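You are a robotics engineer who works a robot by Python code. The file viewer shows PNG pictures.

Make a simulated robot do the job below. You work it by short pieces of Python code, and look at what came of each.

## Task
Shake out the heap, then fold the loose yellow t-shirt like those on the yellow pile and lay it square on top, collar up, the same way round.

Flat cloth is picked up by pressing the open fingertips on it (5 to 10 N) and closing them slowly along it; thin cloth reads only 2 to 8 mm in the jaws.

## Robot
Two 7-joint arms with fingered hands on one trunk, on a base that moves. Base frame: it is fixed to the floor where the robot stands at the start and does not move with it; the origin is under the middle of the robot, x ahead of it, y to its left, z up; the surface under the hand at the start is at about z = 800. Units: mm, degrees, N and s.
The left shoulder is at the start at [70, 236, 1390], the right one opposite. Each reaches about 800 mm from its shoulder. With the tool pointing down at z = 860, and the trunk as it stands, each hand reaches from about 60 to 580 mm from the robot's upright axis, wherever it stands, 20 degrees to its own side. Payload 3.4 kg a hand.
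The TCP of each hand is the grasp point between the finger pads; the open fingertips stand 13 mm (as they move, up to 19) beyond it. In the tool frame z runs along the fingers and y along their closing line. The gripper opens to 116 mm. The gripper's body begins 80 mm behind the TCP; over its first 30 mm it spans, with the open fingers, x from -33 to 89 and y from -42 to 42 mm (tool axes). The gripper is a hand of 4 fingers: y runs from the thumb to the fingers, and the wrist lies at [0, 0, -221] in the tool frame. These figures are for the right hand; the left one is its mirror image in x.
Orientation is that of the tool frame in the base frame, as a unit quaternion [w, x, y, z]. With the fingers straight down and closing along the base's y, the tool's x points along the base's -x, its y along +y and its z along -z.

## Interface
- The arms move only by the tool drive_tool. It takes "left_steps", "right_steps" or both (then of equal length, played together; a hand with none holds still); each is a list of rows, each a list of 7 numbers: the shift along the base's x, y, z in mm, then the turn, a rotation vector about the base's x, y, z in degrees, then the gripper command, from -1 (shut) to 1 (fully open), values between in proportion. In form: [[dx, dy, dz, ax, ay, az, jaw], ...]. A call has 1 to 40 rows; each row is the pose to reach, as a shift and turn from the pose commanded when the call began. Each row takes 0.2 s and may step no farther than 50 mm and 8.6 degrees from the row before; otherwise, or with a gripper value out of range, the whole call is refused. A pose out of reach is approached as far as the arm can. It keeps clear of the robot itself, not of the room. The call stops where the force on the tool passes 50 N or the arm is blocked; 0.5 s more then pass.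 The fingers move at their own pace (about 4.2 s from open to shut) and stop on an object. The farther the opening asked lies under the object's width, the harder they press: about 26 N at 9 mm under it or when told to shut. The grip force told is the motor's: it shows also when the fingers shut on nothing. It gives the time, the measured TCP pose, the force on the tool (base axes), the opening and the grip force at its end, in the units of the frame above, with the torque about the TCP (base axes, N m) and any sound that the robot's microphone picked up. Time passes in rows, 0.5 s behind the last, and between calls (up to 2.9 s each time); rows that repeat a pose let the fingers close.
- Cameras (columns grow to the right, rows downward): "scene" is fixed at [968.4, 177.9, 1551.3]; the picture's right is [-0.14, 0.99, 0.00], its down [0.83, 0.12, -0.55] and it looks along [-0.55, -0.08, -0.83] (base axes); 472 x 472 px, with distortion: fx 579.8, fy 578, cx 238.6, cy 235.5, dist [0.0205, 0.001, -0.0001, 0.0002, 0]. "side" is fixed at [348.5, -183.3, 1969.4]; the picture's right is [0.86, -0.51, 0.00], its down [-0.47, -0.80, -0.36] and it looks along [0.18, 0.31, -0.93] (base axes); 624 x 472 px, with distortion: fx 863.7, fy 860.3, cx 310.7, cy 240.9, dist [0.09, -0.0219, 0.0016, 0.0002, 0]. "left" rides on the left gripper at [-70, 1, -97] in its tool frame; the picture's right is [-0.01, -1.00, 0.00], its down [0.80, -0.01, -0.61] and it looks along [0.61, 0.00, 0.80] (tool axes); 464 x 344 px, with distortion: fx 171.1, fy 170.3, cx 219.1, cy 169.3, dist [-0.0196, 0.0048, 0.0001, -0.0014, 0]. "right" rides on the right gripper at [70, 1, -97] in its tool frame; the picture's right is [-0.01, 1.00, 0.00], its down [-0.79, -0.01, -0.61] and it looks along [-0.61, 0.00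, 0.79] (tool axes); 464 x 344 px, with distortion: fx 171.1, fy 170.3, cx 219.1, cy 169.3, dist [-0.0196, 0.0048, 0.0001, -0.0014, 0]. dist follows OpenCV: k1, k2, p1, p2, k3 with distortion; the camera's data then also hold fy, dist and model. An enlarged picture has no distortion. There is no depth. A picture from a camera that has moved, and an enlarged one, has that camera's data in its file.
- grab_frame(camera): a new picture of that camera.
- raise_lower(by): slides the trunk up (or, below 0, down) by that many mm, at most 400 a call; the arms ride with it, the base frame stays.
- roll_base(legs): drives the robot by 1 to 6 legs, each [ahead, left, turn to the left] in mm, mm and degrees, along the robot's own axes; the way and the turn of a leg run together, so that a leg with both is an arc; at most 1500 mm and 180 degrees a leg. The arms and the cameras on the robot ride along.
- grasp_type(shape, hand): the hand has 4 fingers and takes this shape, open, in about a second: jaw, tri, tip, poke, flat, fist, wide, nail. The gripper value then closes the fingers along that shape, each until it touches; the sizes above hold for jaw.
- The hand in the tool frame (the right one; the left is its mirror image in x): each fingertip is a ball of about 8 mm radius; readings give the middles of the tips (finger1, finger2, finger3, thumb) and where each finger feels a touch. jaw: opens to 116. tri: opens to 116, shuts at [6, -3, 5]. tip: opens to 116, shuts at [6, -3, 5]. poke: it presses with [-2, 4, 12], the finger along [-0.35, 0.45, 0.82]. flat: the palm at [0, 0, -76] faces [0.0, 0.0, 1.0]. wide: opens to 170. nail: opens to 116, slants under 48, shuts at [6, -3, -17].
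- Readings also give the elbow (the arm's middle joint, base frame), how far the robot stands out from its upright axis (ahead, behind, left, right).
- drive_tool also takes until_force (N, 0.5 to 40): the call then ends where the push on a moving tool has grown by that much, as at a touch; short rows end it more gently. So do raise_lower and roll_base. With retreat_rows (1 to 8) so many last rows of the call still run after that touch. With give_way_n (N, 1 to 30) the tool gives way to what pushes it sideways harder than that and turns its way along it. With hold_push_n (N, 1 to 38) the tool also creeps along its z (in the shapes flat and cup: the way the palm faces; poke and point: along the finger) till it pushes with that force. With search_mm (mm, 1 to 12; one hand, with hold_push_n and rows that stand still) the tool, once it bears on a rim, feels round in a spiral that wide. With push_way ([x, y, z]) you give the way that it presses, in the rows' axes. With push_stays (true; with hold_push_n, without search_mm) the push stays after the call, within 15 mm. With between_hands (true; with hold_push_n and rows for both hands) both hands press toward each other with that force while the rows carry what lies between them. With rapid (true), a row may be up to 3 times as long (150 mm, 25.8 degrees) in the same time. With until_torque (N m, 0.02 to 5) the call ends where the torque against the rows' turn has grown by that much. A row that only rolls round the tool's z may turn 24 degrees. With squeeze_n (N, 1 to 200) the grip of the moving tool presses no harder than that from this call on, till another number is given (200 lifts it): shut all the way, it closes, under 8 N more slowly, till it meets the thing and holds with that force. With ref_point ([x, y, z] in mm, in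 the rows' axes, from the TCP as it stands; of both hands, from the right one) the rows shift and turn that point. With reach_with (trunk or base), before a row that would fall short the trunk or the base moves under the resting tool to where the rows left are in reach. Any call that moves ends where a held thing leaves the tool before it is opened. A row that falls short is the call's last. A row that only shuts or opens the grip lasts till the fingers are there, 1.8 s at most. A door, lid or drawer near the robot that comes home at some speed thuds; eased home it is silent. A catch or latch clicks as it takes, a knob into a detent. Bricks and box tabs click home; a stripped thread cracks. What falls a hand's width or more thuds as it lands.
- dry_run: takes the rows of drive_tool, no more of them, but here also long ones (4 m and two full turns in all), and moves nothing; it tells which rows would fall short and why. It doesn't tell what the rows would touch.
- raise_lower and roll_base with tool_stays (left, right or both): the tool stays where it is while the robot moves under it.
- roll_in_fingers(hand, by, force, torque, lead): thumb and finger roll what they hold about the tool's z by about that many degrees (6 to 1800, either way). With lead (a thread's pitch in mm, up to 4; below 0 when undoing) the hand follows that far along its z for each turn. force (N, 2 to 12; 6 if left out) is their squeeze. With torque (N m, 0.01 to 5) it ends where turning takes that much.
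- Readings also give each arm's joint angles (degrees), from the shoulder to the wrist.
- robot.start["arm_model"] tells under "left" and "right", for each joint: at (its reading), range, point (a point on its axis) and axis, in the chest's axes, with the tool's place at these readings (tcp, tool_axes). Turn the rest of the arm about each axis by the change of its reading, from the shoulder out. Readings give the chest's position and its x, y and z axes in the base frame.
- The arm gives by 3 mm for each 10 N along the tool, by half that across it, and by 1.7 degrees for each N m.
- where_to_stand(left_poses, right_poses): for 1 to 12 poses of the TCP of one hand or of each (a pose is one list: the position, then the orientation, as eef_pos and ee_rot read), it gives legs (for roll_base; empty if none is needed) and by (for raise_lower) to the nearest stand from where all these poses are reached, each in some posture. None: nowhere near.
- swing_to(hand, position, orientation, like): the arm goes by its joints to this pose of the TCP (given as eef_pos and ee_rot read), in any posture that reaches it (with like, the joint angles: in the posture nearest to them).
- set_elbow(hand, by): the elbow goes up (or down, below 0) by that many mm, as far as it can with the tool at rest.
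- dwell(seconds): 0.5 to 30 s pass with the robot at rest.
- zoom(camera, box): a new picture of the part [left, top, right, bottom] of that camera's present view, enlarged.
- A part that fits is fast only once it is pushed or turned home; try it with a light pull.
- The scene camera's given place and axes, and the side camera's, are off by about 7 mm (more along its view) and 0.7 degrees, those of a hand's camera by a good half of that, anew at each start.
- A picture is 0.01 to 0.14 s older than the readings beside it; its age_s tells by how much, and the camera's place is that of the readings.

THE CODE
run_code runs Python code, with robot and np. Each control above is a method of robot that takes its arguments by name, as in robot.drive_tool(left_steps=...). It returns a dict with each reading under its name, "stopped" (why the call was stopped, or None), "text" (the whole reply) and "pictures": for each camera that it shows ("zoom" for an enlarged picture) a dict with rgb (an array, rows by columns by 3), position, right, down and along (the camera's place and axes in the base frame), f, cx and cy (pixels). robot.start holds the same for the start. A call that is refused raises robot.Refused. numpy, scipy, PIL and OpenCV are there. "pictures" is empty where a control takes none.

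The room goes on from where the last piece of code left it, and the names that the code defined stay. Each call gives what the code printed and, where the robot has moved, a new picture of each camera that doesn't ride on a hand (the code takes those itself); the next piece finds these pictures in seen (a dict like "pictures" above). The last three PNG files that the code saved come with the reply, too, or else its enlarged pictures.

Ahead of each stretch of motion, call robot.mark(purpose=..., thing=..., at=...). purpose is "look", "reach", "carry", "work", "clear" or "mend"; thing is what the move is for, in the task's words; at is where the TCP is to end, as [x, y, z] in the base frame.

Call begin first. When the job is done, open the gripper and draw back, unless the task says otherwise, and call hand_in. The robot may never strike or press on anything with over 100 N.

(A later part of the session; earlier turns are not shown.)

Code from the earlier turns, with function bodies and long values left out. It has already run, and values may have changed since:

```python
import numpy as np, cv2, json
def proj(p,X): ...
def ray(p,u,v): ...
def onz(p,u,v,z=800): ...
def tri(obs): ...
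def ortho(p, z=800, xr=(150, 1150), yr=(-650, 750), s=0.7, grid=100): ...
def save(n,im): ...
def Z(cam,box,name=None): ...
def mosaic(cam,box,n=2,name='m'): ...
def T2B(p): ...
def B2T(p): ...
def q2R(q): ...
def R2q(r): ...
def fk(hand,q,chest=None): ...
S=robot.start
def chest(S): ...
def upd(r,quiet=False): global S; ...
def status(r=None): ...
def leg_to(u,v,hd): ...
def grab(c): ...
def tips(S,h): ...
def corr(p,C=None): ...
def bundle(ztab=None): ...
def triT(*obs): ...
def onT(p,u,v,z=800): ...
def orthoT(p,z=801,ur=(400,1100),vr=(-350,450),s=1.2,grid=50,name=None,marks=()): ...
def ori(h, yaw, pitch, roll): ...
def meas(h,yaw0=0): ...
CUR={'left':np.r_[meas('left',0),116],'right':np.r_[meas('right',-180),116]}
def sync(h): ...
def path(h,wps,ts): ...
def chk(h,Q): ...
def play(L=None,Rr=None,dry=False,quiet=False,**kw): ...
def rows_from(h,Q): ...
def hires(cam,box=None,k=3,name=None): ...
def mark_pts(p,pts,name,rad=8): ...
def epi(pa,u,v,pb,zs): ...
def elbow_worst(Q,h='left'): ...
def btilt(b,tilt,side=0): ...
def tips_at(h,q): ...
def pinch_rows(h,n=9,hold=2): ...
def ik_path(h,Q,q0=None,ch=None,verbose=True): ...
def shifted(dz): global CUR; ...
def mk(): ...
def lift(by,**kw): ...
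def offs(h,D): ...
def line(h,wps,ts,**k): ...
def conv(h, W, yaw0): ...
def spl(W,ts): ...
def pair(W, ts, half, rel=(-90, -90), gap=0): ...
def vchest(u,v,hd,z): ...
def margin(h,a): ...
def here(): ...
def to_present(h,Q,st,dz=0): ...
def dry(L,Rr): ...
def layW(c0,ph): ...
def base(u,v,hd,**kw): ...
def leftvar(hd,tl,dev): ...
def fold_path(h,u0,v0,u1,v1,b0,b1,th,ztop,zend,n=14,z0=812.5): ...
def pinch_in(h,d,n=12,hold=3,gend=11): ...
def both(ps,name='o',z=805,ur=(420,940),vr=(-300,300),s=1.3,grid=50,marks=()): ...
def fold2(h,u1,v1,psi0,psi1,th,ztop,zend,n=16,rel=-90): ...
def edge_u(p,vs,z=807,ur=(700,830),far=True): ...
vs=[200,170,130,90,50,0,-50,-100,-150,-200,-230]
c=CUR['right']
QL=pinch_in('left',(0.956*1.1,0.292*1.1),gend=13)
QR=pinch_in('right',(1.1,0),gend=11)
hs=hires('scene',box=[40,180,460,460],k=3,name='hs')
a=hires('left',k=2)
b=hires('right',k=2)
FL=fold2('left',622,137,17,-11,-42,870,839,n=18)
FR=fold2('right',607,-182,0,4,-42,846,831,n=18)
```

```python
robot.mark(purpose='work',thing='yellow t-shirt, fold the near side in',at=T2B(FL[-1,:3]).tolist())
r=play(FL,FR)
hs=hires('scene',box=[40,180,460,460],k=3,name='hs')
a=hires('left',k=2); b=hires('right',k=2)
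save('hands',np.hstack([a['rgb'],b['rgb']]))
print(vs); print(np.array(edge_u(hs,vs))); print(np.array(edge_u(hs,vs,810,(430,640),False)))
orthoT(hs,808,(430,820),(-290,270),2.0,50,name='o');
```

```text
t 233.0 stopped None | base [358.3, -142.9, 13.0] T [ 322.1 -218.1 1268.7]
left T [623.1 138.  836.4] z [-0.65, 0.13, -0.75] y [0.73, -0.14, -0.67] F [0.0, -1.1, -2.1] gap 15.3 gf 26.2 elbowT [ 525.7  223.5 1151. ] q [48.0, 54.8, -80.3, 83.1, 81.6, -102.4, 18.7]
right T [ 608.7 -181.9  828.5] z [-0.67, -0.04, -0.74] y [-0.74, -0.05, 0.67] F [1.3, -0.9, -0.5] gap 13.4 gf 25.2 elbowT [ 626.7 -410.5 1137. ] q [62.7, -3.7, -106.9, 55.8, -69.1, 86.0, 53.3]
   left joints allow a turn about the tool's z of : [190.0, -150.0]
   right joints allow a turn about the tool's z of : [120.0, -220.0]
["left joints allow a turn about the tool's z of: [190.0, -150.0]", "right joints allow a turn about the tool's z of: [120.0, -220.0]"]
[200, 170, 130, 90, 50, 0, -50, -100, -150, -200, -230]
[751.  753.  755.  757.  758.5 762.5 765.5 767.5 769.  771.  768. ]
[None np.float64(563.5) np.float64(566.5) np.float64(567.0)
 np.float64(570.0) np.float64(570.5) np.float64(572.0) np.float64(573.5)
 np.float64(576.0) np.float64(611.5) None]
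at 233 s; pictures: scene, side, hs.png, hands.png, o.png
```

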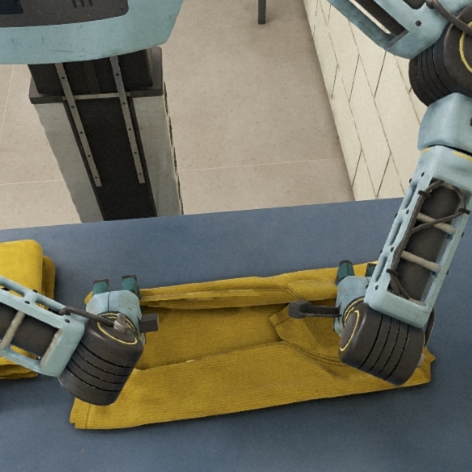

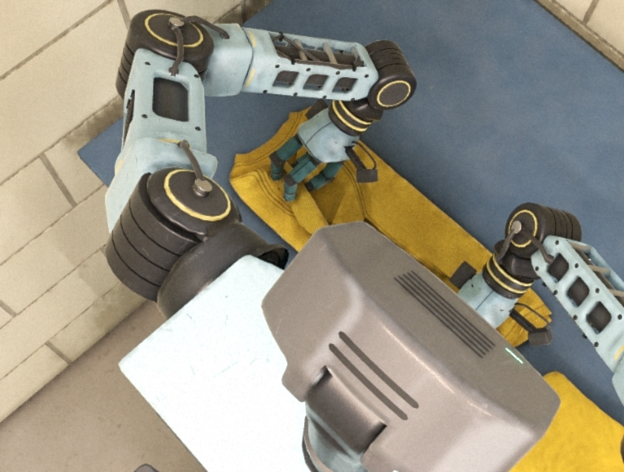

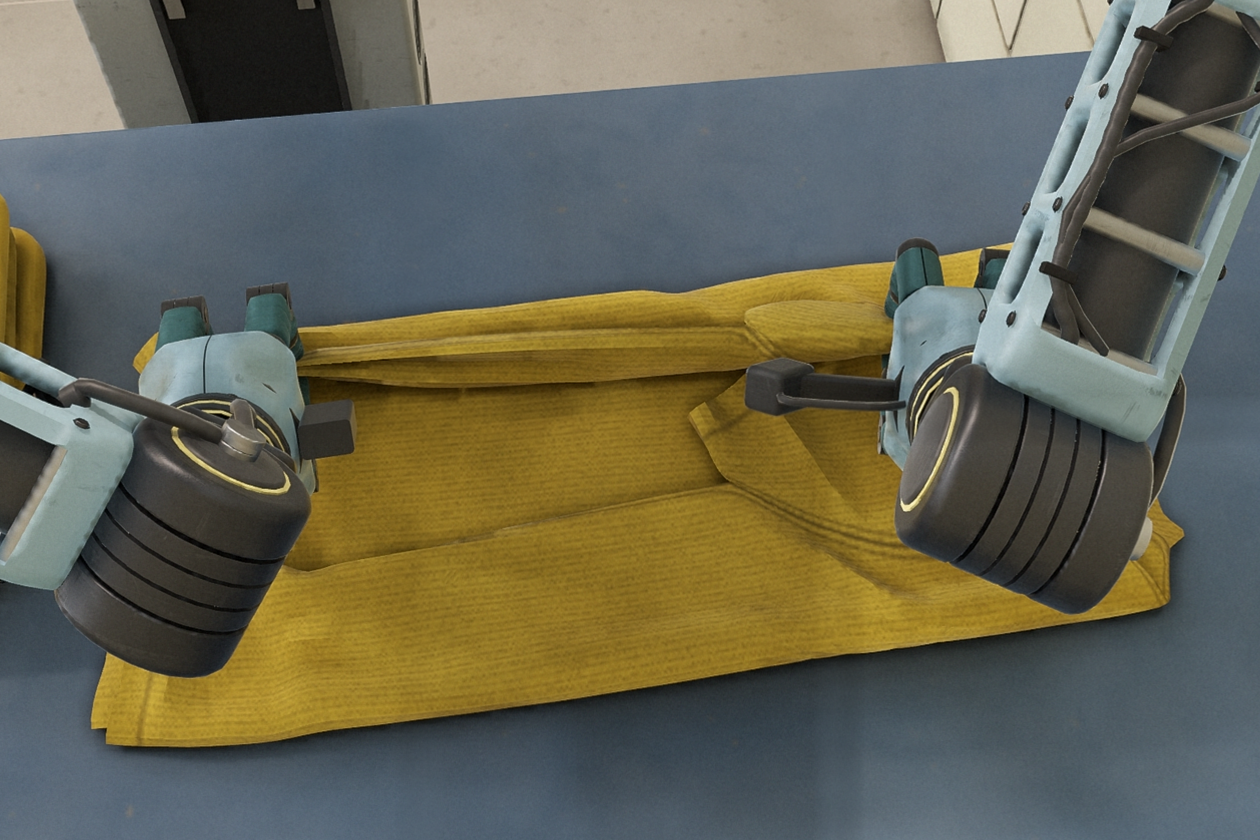

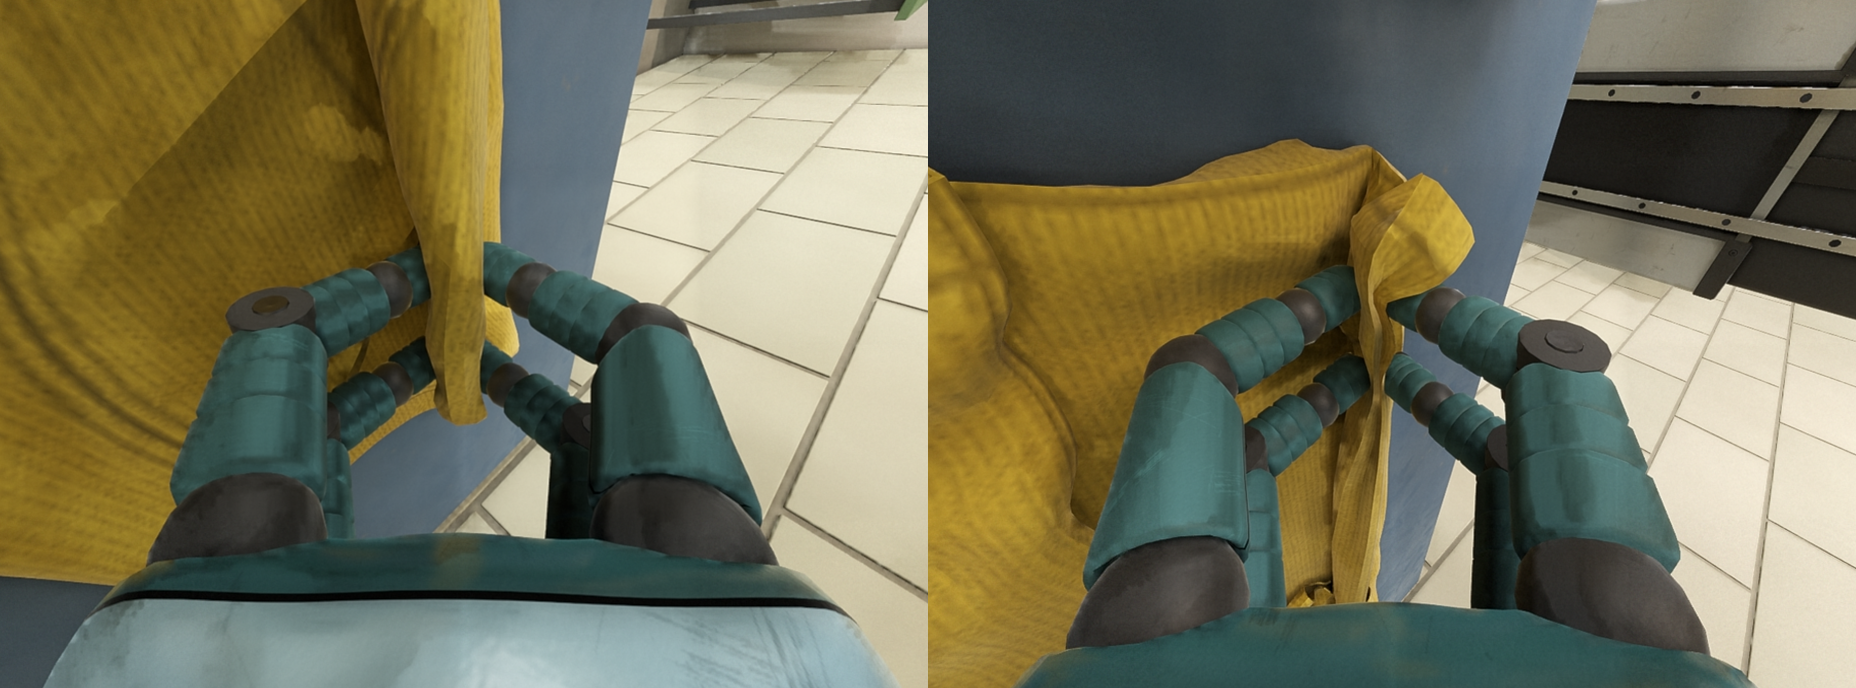

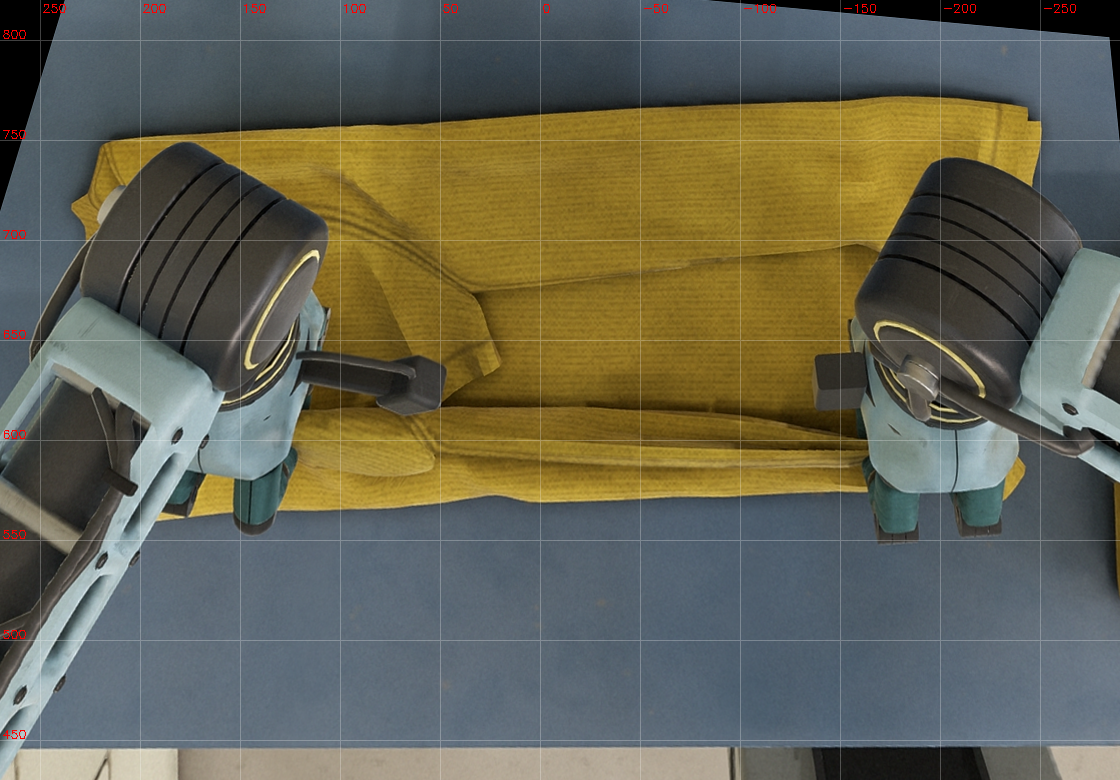

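```python
c=CUR['left']; print(c, CUR['right'])
QL=conv('left',spl([[622,137,839,-11,-42,-90,15],[626,137,838,-11,-44,-90,15],[633,136,842,-11,-41,-90,30],[655,132,858,-11,-22,-90,46]],[3,8,15]),c[3])
QR=conv('right',spl([[607,-182,831,4,-42,-90,13],[617,-182,831,4,-44,-90,13],[624,-182,836,4,-41,-90,30],[646,-182,853,4,-22,-90,42]],[3,8,15]),CUR['right'][3])
QL[:3,6]=0; QR[:3,6]=0
print(chk('left',QL),chk('right',QR)); print(dry(QL,QR))
for h,Q in(('left',QL),('right',QR)):
    for i in [4,7,10,14]: print(h,i,np.round(tips_at(h,Q[i])[[0,2]]-[0,0,3]).astype(int).tolist())
robot.mark(purpose='clear',thing='yellow t-shirt, near flap',at=T2B(QL[-1,:3]).tolist())
r=play(QL,QR)
hs=hires('scene',box=[40,180,460,460],k=3,name='hs')
a=hires('left',k=2); b=hires('right',k=2)
save('hands',np.hstack([a['rgb'],b['rgb']]))
print(vs); print(np.array(edge_u(hs,vs))); print(np.array(edge_u(hs,vs,810,(430,640),False)))
orthoT(hs,808,(430,820),(-290,270),2.0,50,name='o');
```

```text
[ 622.   137.   839.  -104.7  -41.1    9.7    0. ] [ 607.  -182.   831.   -84.6  -41.9   -3.6    0. ]
(np.float64(5.3), np.float64(3.8)) (np.float64(5.3), np.float64(3.8))
every row is in reach
left 4 [[642, 154, 821], [610, 121, 845]]
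left 7 [[651, 152, 821], [610, 121, 851]]
left 10 [[668, 149, 828], [615, 120, 858]]
left 14 [[685, 145, 840], [622, 119, 863]]
right 4 [[606, -202, 838], [628, -162, 815]]
right 7 [[605, -202, 845], [637, -162, 815]]
right 10 [[611, -203, 852], [653, -162, 823]]
right 14 [[619, -203, 857], [670, -161, 835]]
t 236.7 stopped None | base [358.3, -142.9, 13.0] T [ 322.1 -218.2 1268.7]
left T [655.8 133.  855.9] z [-0.36, 0.07, -0.93] y [0.91, -0.18, -0.37] F [-0.2, -0.3, -1.8] gap 44.9 gf 0.1 elbowT [ 491.1  256.1 1183. ] q [47.1, 66.5, -75.3, 100.4, 77.2, -88.8, 22.7]
right T [ 647.8 -182.1  850.2] z [-0.37, -0.02, -0.93] y [-0.92, -0.07, 0.38] F [0.2, -1.4, -0.4] gap 40.0 gf 0.0 elbowT [ 649.2 -446.5 1181. ] q [73.2, 3.7, -109.3, 77.5, -81.0, 73.8, 67.8]
   left joints allow a turn about the tool's z of : [190.0, -150.0]
   right joints allow a turn about the tool's z of : [120.0, -240.0]
["left joints allow a turn about the tool's z of: [190.0, -150.0]", "right joints allow a turn about the tool's z of: [120.0, -240.0]"]
[200, 170, 130, 90, 50, 0, -50, -100, -150, -200, -230]
[751.  753.  755.  757.  758.5 762.5 766.  767.5 769.5 771.5 768.5]
[None np.float64(567.0) np.float64(566.5) np.float64(568.0)
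 np.float64(569.5) np.float64(571.0) np.float64(574.5) np.float64(577.5)
 np.float64(580.5) None None]
at 237 s; pictures: scene, side, hs.png, hands.png, o.png
```

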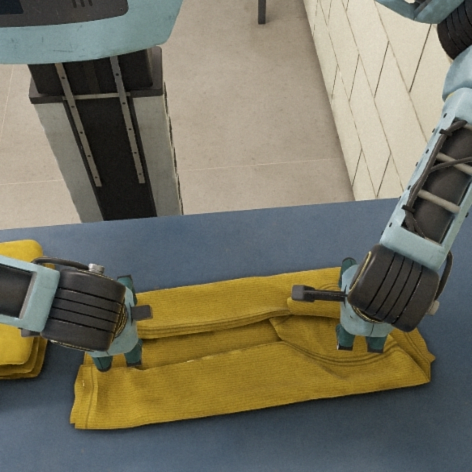

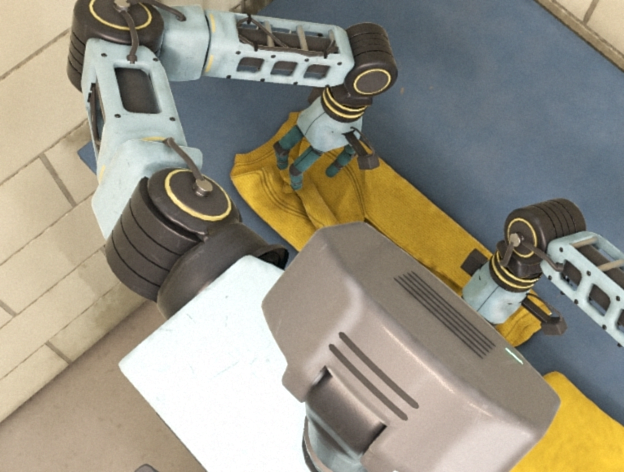

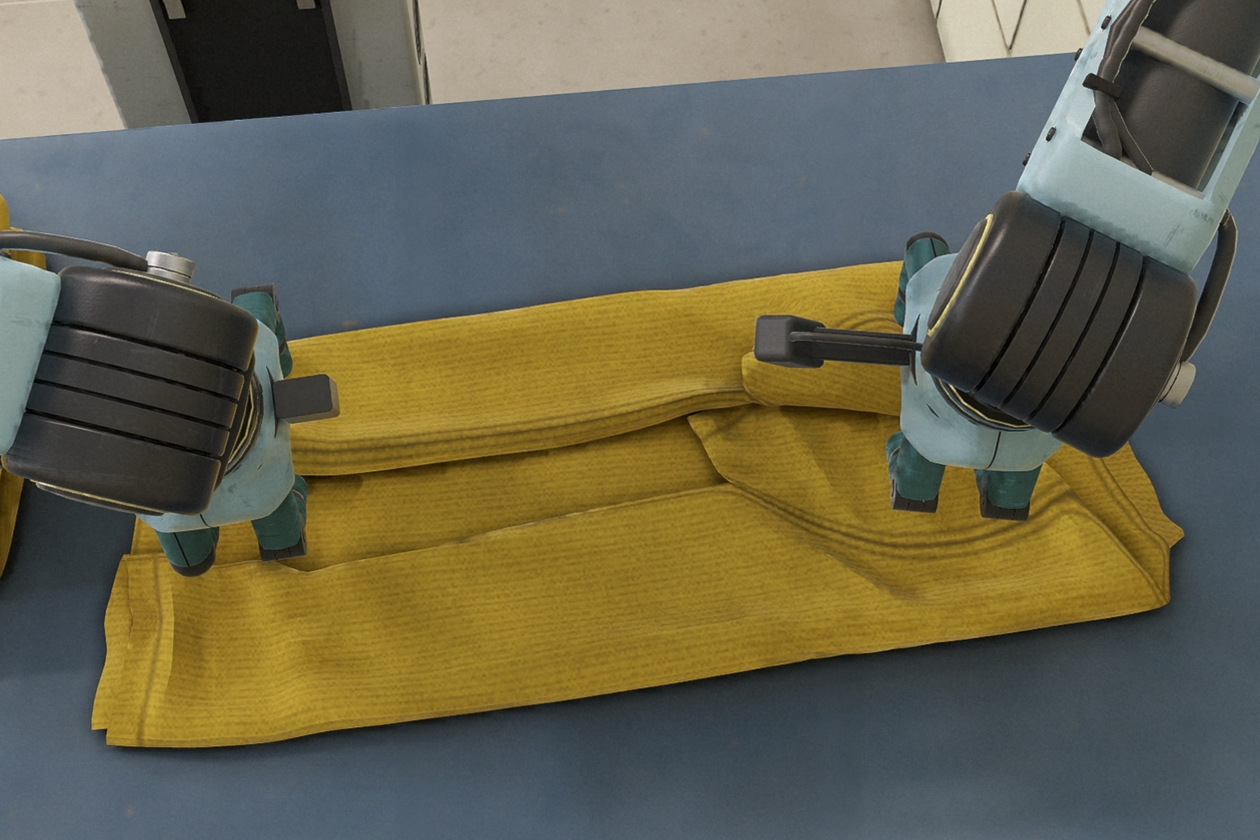

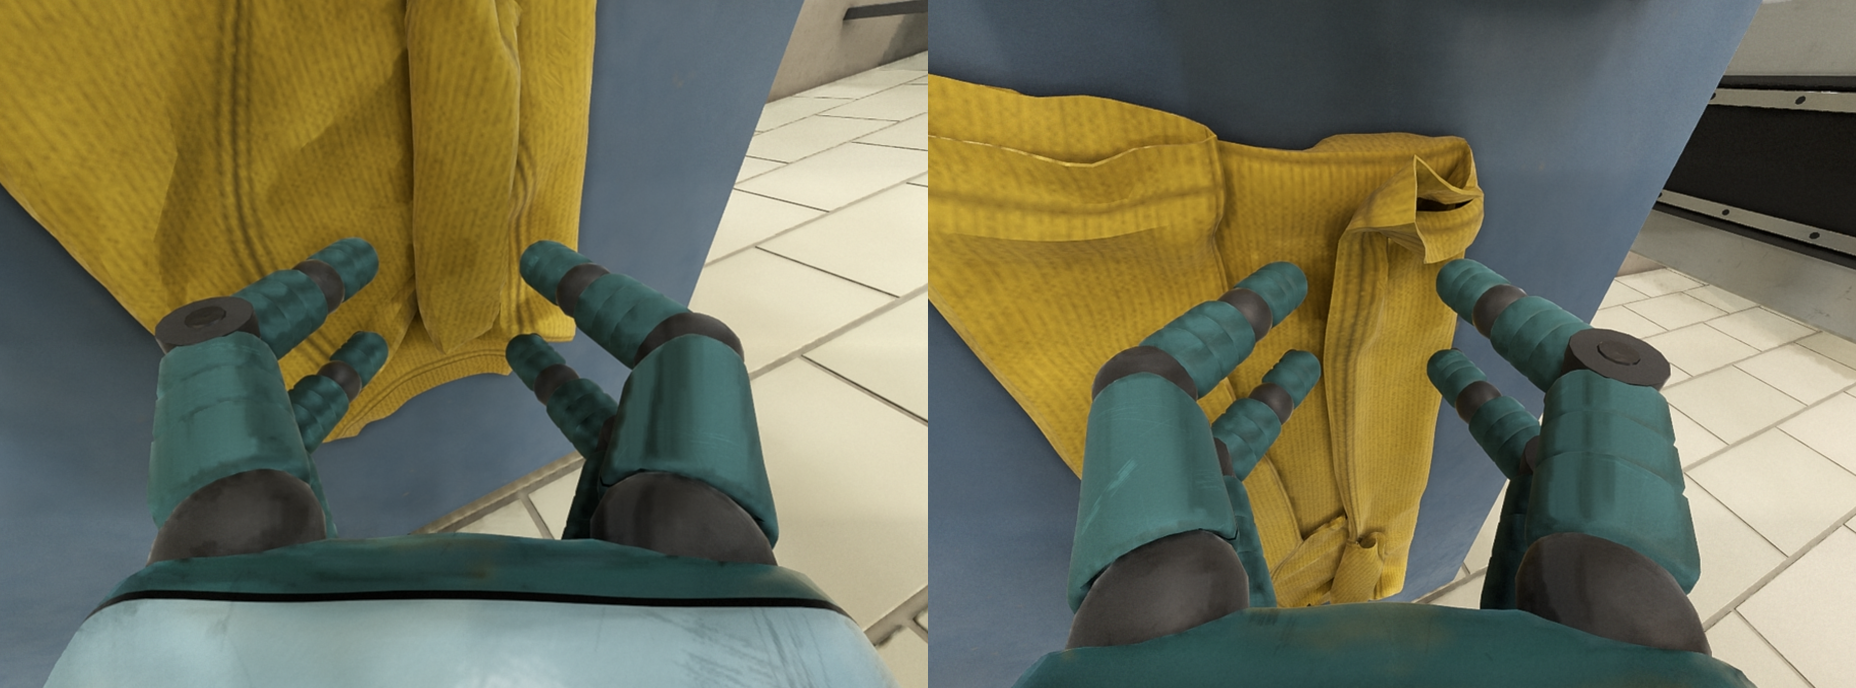

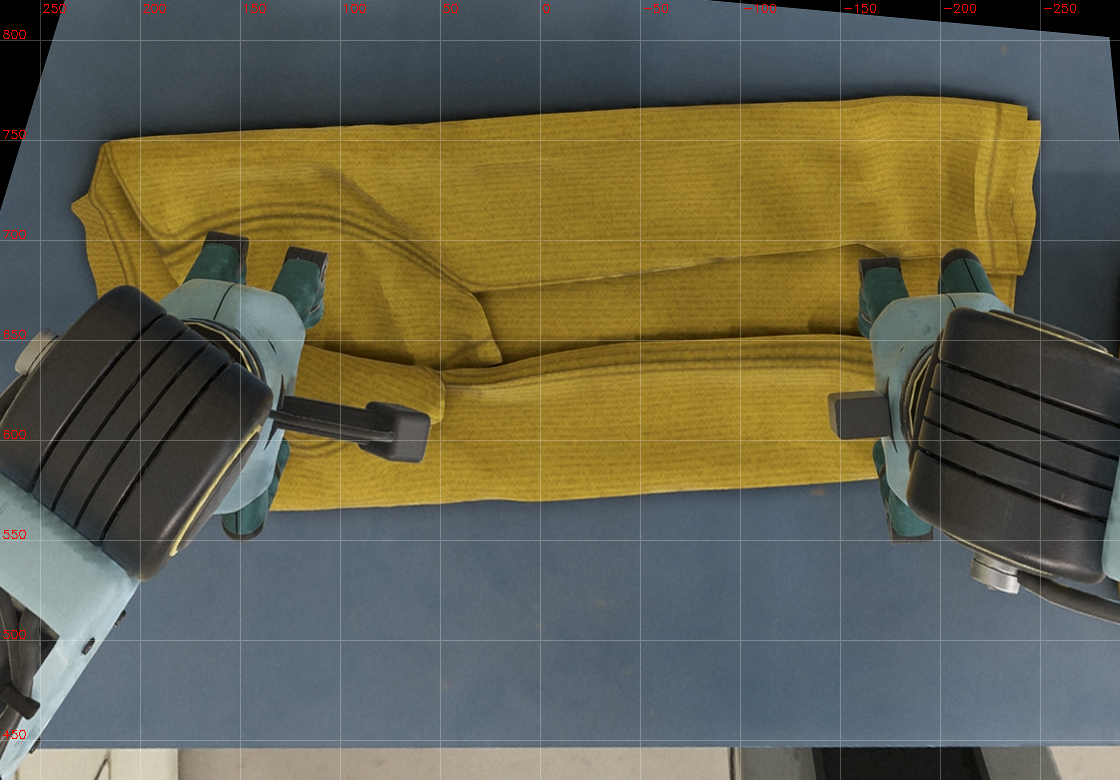

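```python
a=hires('left',box=[170,0,320,200],k=5); b=hires('right',box=[180,50,310,300],k=4)
save('ab',np.hstack([a['rgb'],b['rgb']]))
z3=hires('side',box=[220,100,380,260],k=6,name='z3')
z1=hires('scene',box=[250,250,370,340],k=6,name='z1')
```

```text
at 237 s; pictures: ab.png, z3.png, z1.png
```

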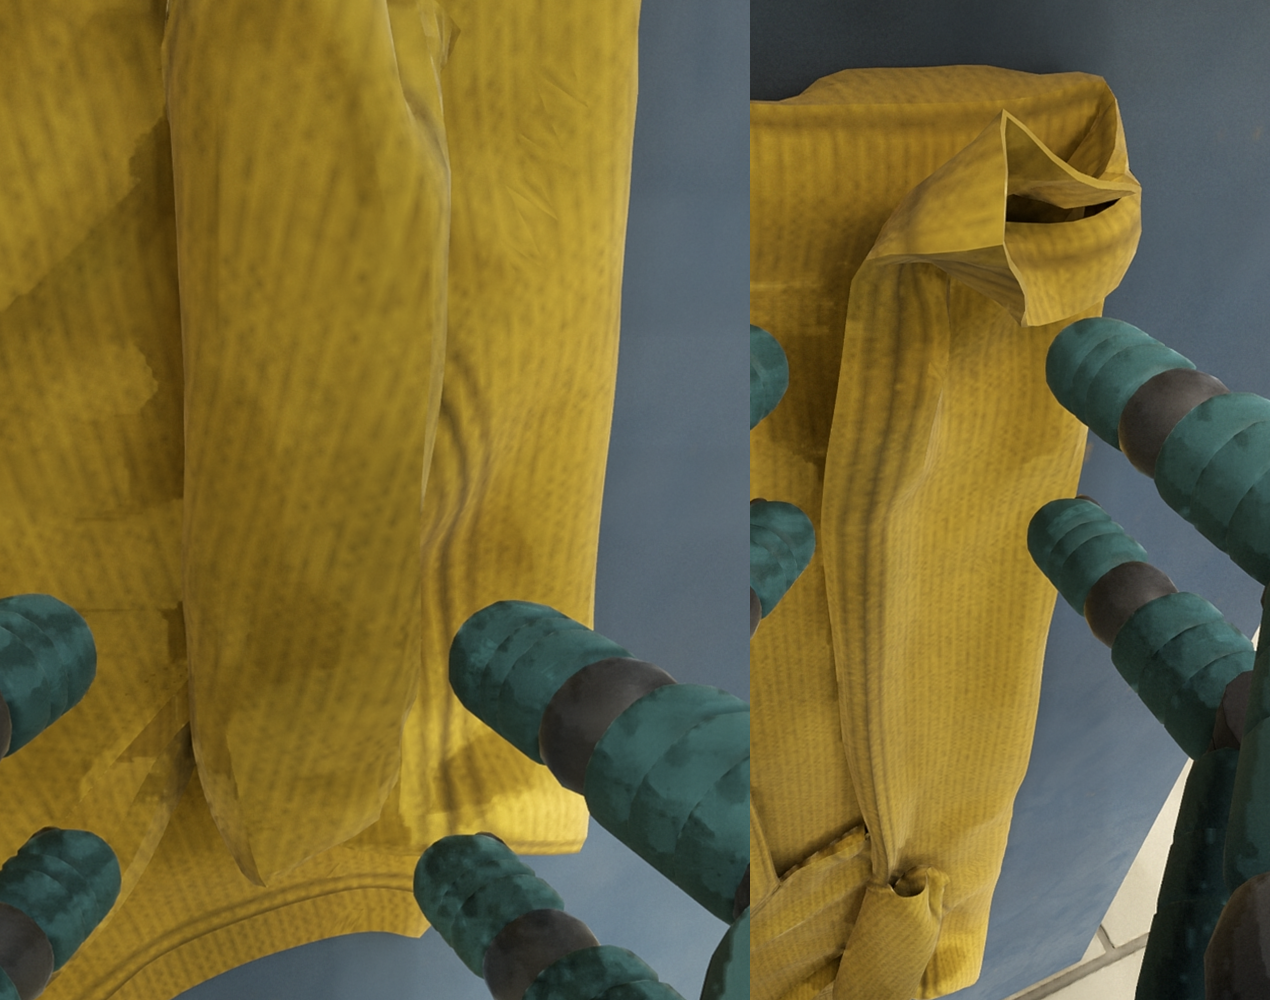

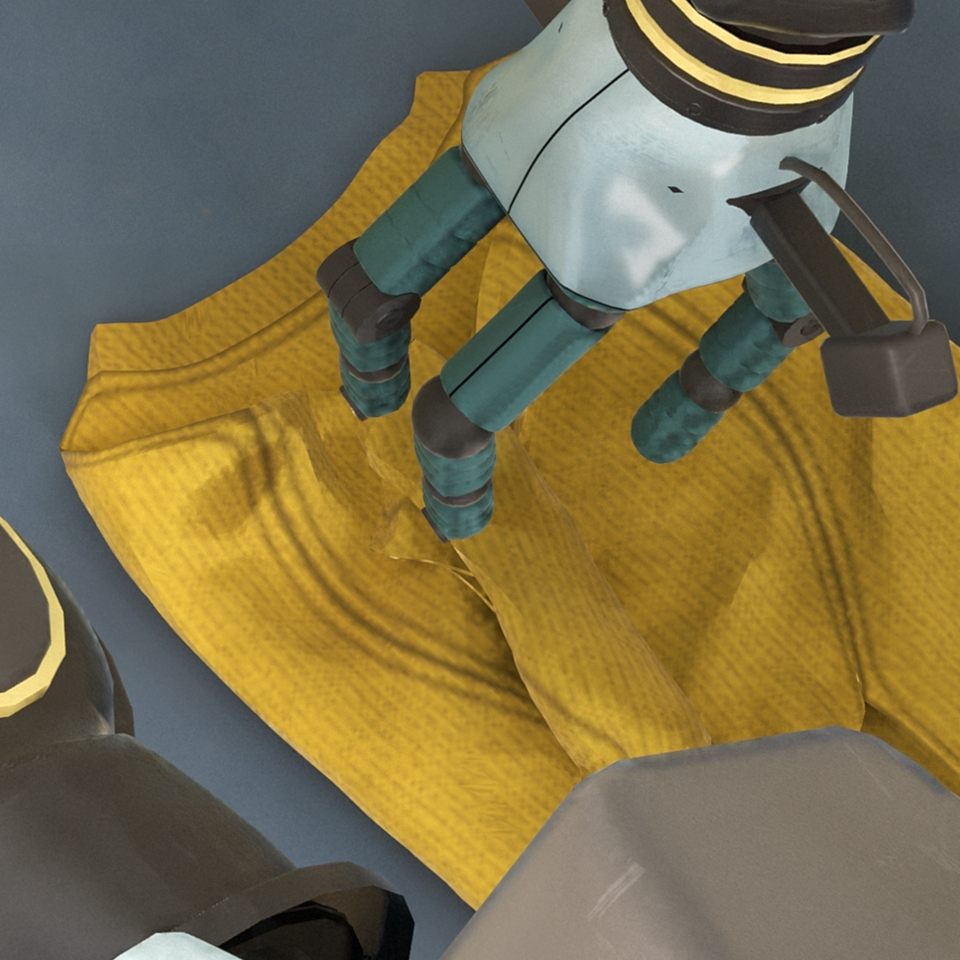

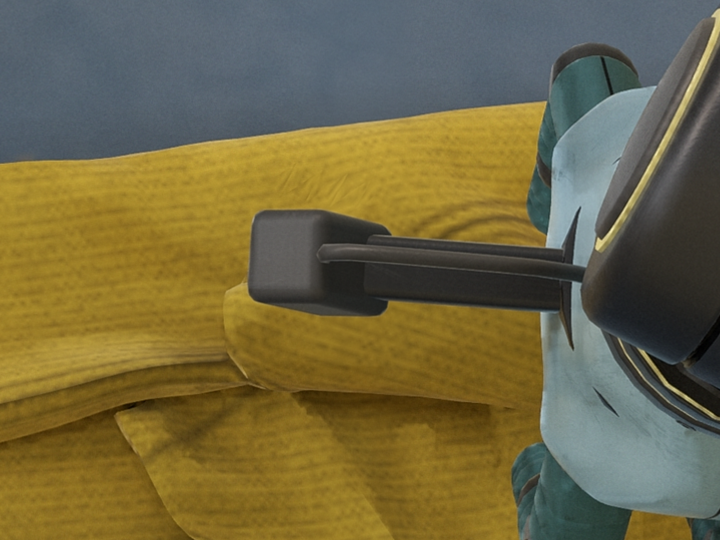

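```python
z4=hires('side',box=[460,270,580,370],k=6,name='z4')
print('roll top end',triT((a,263,884),(z3,413,340)))
print('shoulder fold corner',triT((a,584,850),(z3,62,450)))
print('collar tip',triT((a,420,936),(z3,97,325)))
for z in (820,830,840):
    print(z,'roll near edge',onT(z3,470,565,z),onT(z3,520,680,z),onT(z3,580,765,z),'far edge',onT(z3,550,490,z),onT(z3,640,630,z))
    print(z,'  a near',onT(a,400,760,z),onT(a,425,500,z),onT(a,447,300,z),'far',onT(a,190,700,z),onT(a,185,400,z),onT(a,172,130,z))
    print(z,'  z1 far',onT(z1,500,405,z),onT(z1,300,390,z))
print('tip',onT(z3,372,548,818))
for z in (810,820,830,840): print(z,[onT(b,*p,z).round().tolist() for p in [(253,112),(275,323),(255,245),(390,192),(355,78),(118,262),(75,500)]])
```

```text
roll top end (array([654.7, 171.8, 828.1]), array([0.4, 0.4]))
shoulder fold corner (array([574.1, 209.4, 821.6]), array([1., 1.]))
collar tip (array([608.2, 238.3, 801.8]), array([0., 0.]))
820 roll near edge [627.3 121.4 820. ] [615.9  91.3 820. ] [611.6  65.6 820. ] far edge [654.9 122.9 820. ] [645.8  81.3 820. ]
820   a near [620.  162.3 820. ] [612.3 113.6 820. ] [607.7  86.8 820. ] far [657.8 133.3 820. ] [648.2  89.4 820. ] [643.3  61.9 820. ]
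820   z1 far [651.3 107.  820. ] [643.1  61.6 820. ]
830 roll near edge [624.4 118.1 830. ] [613.1  88.3 830. ] [608.8  62.8 830. ] far edge [651.8 119.6 830. ] [642.7  78.4 830. ]
830   a near [625.1 153.9 830. ] [618.1 109.2 830. ] [613.8  84.6 830. ] far [659.8 127.3 830. ] [651.1  87.  830. ] [646.5  61.7 830. ]
830   z1 far [655.9 104.9 830. ] [647.8  60.2 830. ]
840 roll near edge [621.6 114.9 840. ] [610.3  85.3 840. ] [606.1  60.  840. ] far edge [648.7 116.3 840. ] [639.7  75.4 840. ]
840   a near [630.3 145.5 840. ] [623.9 104.8 840. ] [620.   82.4 840. ] far [661.9 121.3 840. ] [653.9  84.6 840. ] [649.8  61.6 840. ]
840   z1 far [660.5 102.8 840. ] [652.5  58.7 840. ]
tip [613.5 141.4 818. ]
810 [[618.0, -229.0, 810.0], [605.0, -185.0, 810.0], [613.0, -204.0, 810.0], [581.0, -213.0, 810.0], [596.0, -235.0, 810.0], [644.0, -202.0, 810.0], [654.0, -144.0, 810.0]]
820 [[623.0, -231.0, 820.0], [612.0, -190.0, 820.0], [619.0, -207.0, 820.0], [590.0, -216.0, 820.0], [604.0, -236.0, 820.0], [648.0, -206.0, 820.0], [657.0, -153.0, 820.0]]
830 [[629.0, -232.0, 830.0], [618.0, -195.0, 830.0], [625.0, -211.0, 830.0], [598.0, -219.0, 830.0], [611.0, -237.0, 830.0], [651.0, -210.0, 830.0], [660.0, -161.0, 830.0]]
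840 [[635.0, -234.0, 840.0], [625.0, -200.0, 840.0], [631.0, -214.0, 840.0], [607.0, -222.0, 840.0], [618.0, -238.0, 840.0], [655.0, -213.0, 840.0], [663.0, -169.0, 840.0]]
at 237 s; pictures: z4.png
```

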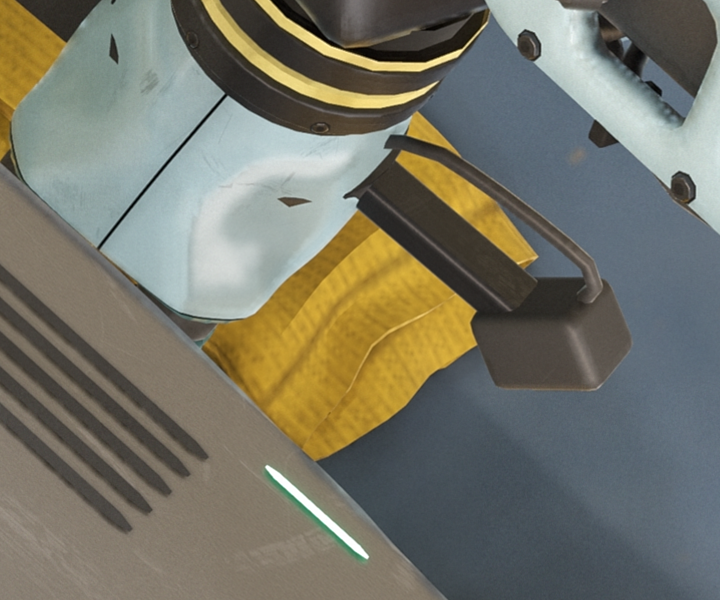

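```python
def spread_pose(pin,hd,d,zp,zi):
    # pin: (u,v) middle of the pinning (near) tips; d: tip distance; zp, zi: tip bottoms -> [u,v,z,hd,tilt,-90,gap] commanded
    t=np.arcsin((zi-zp)/d); a=np.radians(hd); e=np.array([np.cos(a),np.sin(a)])
    m=np.array(pin)+e*d/2*np.cos(t)-e*4.5*np.sin(t)
    return [m[0],m[1],(zp+zi)/2+8+4.5*np.cos(t)+2.4,hd,np.degrees(t),-90,d-16]
ds=np.r_[np.linspace(28,106,16)]; zi=np.interp(ds,[28,70,106],[813.5,812.5,811.5])
SP=np.array([spread_pose((594.5,116),-9,d,804.5,z) for d,z in zip(ds,zi)])
c=CUR['left']; h0=SP[0].copy(); h0[2]=858
A=spl([[c[0],c[1],c[2],-11,-22,-90,46],[630,120,864,-10,0,-90,26],h0-[0,0,4,0,0,0,0],SP[0]],[4,8,14])
QL=conv('left',np.vstack([A,SP[1:]]),c[3])
c=CUR['right']
QR=conv('right',spl([[c[0],c[1],c[2],4,-22,-90,42],[630,-170,859,3,-9,-90,30],[619,-158,850,2,0,-90,22],[618,-159,823.3,2,0,-90,22],[627,-228,822.8,2,0,-90,46]],[4,8,14,29]),c[3])
print(chk('left',QL),chk('right',QR)); print(dry(QL,QR)); print(elbow_worst(QL)); ik_path('left',QL)
for h,Q in(('left',QL),('right',QR)):
    for i in [1,3,7,10,13,20,28]: print(h,i,np.round(tips_at(h,Q[i])-[0,0,2.9+8]).astype(int).tolist())
```

```text
(np.float64(9.4), np.float64(7.3)) (np.float64(6.9), np.float64(4.3))
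every row is in reach
worst elbow v 292, max reach 405, min 275, wrist v 125
left end q [ 39.1  79.1 -81.1 118.7  56.3 -56.8  39.7] elbow [ 441.   280.3 1209.6] max elbow v 292 min elbow z 1187 err 0.4
left 1 [[674, 141, 840], [667, 104, 840], [615, 113, 853], [622, 151, 853]]
left 3 [[654, 135, 849], [647, 98, 849], [606, 105, 849], [613, 142, 849]]
left 7 [[624, 131, 844], [618, 93, 844], [591, 97, 835], [597, 135, 835]]
left 10 [[624, 131, 826], [618, 93, 826], [591, 97, 817], [597, 135, 817]]
left 13 [[624, 131, 813], [618, 93, 813], [591, 97, 804], [597, 135, 804]]
left 20 [[661, 125, 813], [655, 87, 813], [591, 97, 804], [597, 135, 804]]
left 28 [[702, 118, 811], [696, 81, 811], [591, 97, 804], [597, 135, 804]]
right 1 [[614, -198, 849], [612, -160, 849], [663, -157, 834], [665, -195, 834]]
right 3 [[608, -190, 848], [606, -152, 848], [651, -150, 841], [653, -188, 841]]
right 7 [[601, -178, 835], [599, -140, 835], [637, -138, 835], [639, -176, 835]]
right 10 [[600, -178, 820], [599, -140, 820], [637, -139, 820], [638, -177, 820]]
right 13 [[600, -179, 808], [598, -141, 808], [636, -139, 808], [638, -177, 808]]
right 20 [[598, -210, 808], [597, -172, 808], [646, -171, 808], [647, -209, 808]]
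right 28 [[597, -248, 808], [595, -210, 808], [657, -208, 808], [659, -246, 808]]
at 237 s; pictures: scene, side
```

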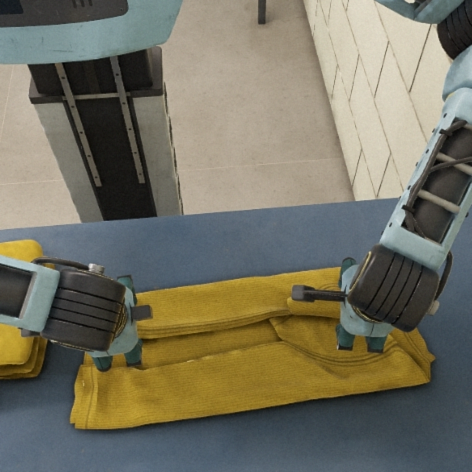

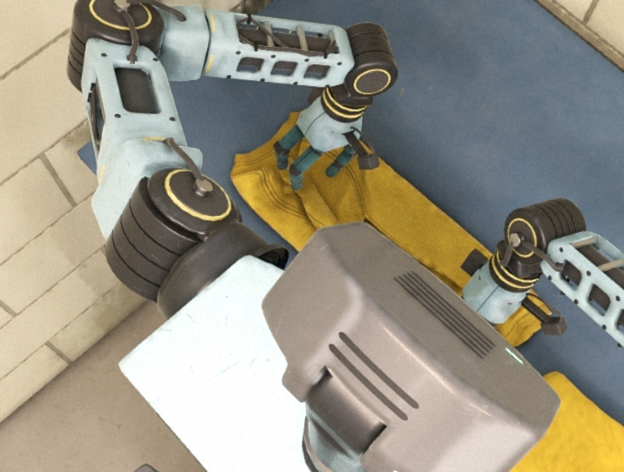

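```python
ds=np.linspace(30,108,16); zi=np.interp(ds,[28,70,106],[813.5,812.5,811.5])
SP=np.array([spread_pose((594,116),-9,d,804.5,z) for d,z in zip(ds,zi)])
c=CUR['left']; h0=SP[0].copy(); h0[2]=854
A=spl([[c[0],c[1],c[2],-11,-22,-90,46],[630,120,864,-10,0,-90,26],h0,SP[0]],[4,8,14])
QL=conv('left',np.vstack([A,SP[1:]]),c[3])
robot.mark(purpose='work',thing='yellow t-shirt, smooth the near sleeve and hem corner',at=T2B(QL[-1,:3]).tolist())
r=play(QL[:14],QR[:14])
for h in ('left','right'): print(np.round([B2T(t) for t in tips(S,h)],1).tolist(), S.get(h+'_touch'))
hs=hires('scene',box=[40,180,460,460],k=3,name='hs')
a=hires('left',k=2); b=hires('right',k=2)
save('hands',np.hstack([a['rgb'],b['rgb']]))
```

```text
t 240.0 stopped None | base [358.2, -142.9, 13.0] T [ 320.6 -218.1 1268.5]
left T [607.3 114.1 822.5] z [0.3, -0.05, -0.95] y [0.94, -0.15, 0.3] F [-0.6, 1.0, 4.6] gap 13.9 gf 0.1 elbowT [ 401.6  290.1 1249. ] q [29.2, 91.0, -86.2, 129.6, 25.6, -38.5, 61.3]
right T [ 619.2 -158.9  821.1] z [0.0, 0.0, -1.0] y [-1.0, -0.03, -0.0] F [0.2, 0.3, 0.3] gap 20.6 gf 0.1 elbowT [ 652.4 -423.6 1194. ] q [77.2, -1.5, -120.5, 94.0, -107.0, 61.5, 101.4]
   left joints allow a turn about the tool's z of : [230.0, -110.0]
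   right joints allow a turn about the tool's z of : [110.0, -270.0]
["left joints allow a turn about the tool's z of: [230.0, -110.0]", "right joints allow a turn about the tool's z of: [110.0, -270.0]"]
[[620.2, 92.3, 823.0], [626.1, 130.0, 821.6], [598.0, 135.3, 813.7], [592.8, 98.6, 814.0]] [None, [23.0, 7.9, 11.6], None, None]
[[601.8, -178.6, 815.1], [599.5, -140.3, 816.0], [638.4, -139.2, 817.5], [638.7, -177.2, 816.4]] None
at 240 s; pictures: scene, side, hs.png, hands.png
```

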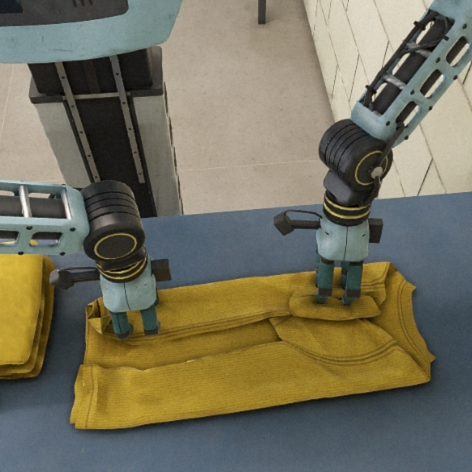

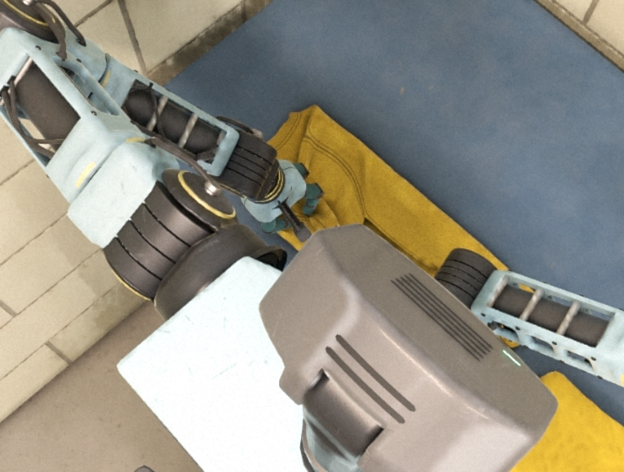

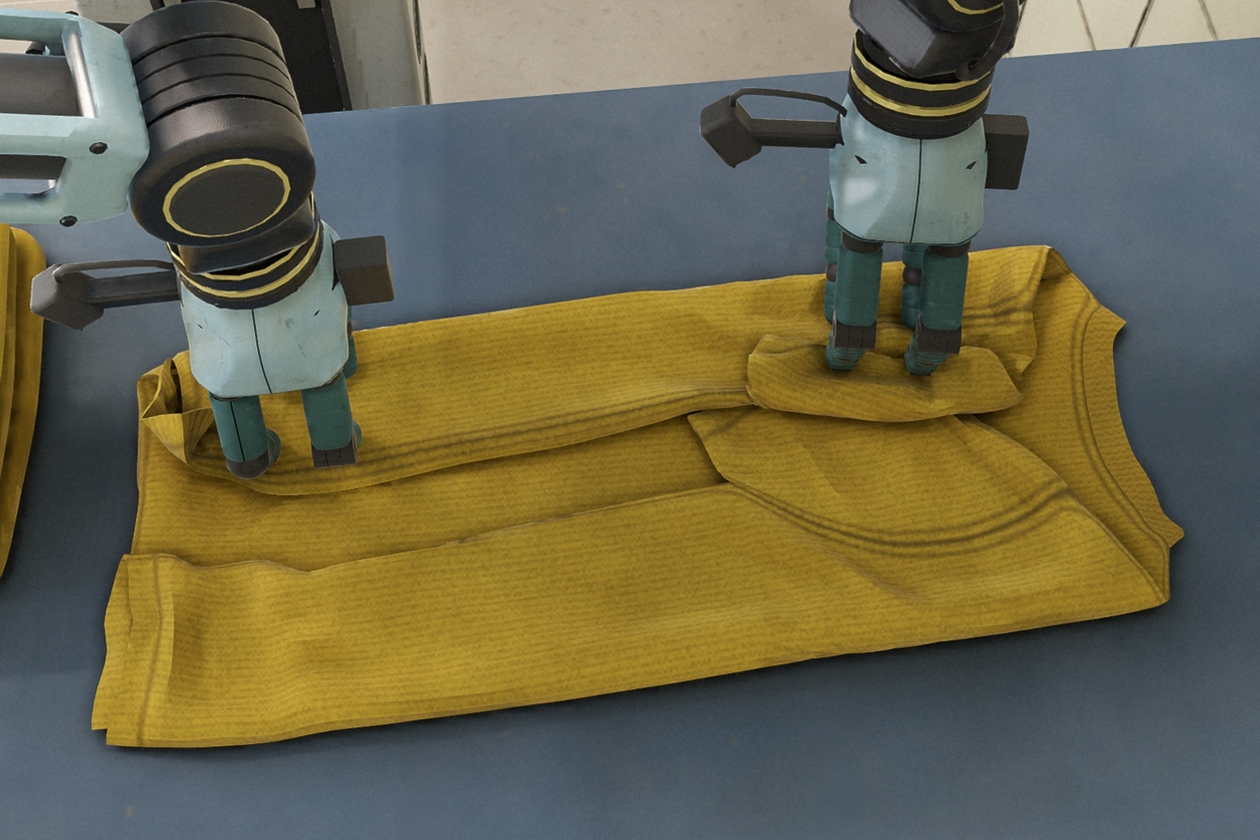

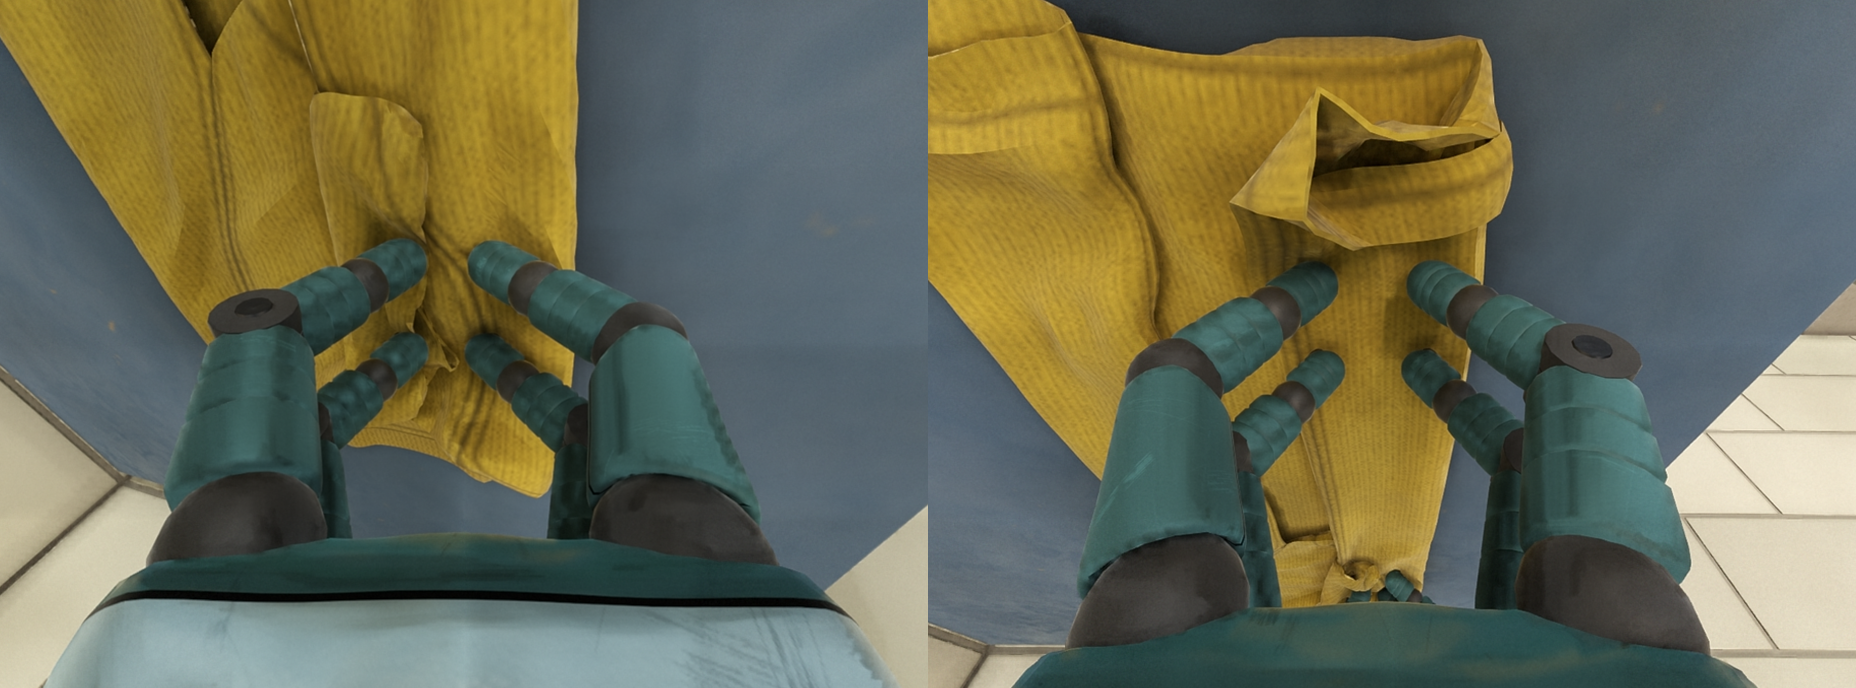

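```python
r=play(QL[14:],QR[14:])
for h in ('left','right'): print(np.round([B2T(t) for t in tips(S,h)],1).tolist(), S.get(h+'_touch'))
hs=hires('scene',box=[40,180,460,460],k=3,name='hs')
a=hires('left',k=2); b=hires('right',k=2)
save('hands',np.hstack([a['rgb'],b['rgb']]))
print(vs); print(np.array(edge_u(hs,vs))); print(np.array(edge_u(hs,vs,810,(430,640),False),float))
```

```text
t 243.6 stopped None | base [358.2, -142.9, 13.0] T [ 321.  -218.5 1268.4]
left T [647.2 108.3 821.2] z [0.07, -0.01, -1.0] y [0.99, -0.15, 0.07] F [-1.4, 0.2, 2.4] gap 94.2 gf 6.0 elbowT [ 439.1  279.4 1209. ] q [36.9, 79.3, -79.1, 118.8, 56.0, -56.5, 39.7]
right T [ 628.4 -228.4  820.6] z [0.0, 0.0, -1.0] y [-1.0, -0.03, -0.0] F [-0.2, -0.4, 0.1] gap 46.1 gf 0.1 elbowT [ 656.2 -483.  1211. ] q [81.3, 10.6, -124.6, 104.9, -110.4, 57.9, 101.1]
   left joints allow a turn about the tool's z of : [210.0, -130.0]
   right joints allow a turn about the tool's z of : [110.0, -280.0]
["left joints allow a turn about the tool's z of: [210.0, -130.0]", "right joints allow a turn about the tool's z of: [110.0, -280.0]"]
[[697.2, 81.8, 819.4], [702.8, 118.9, 820.1], [598.1, 135.5, 813.6], [586.2, 98.7, 813.4]] [None, [23.0, 7.9, 11.6], None, None]
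[[597.3, -248.5, 815.5], [596.5, -210.2, 816.6], [658.0, -209.1, 815.8], [659.5, -245.9, 816.0]] None
[200, 170, 130, 90, 50, 0, -50, -100, -150, -200, -230]
[743.5 745.  746.5 748.5 750.  755.  758.5 762.  765.5 767.5 765. ]
[515.  564.  550.  571.  576.  564.5 568.5 573.  578.  583.5   nan]
at 244 s; pictures: scene, side, hs.png, hands.png
```

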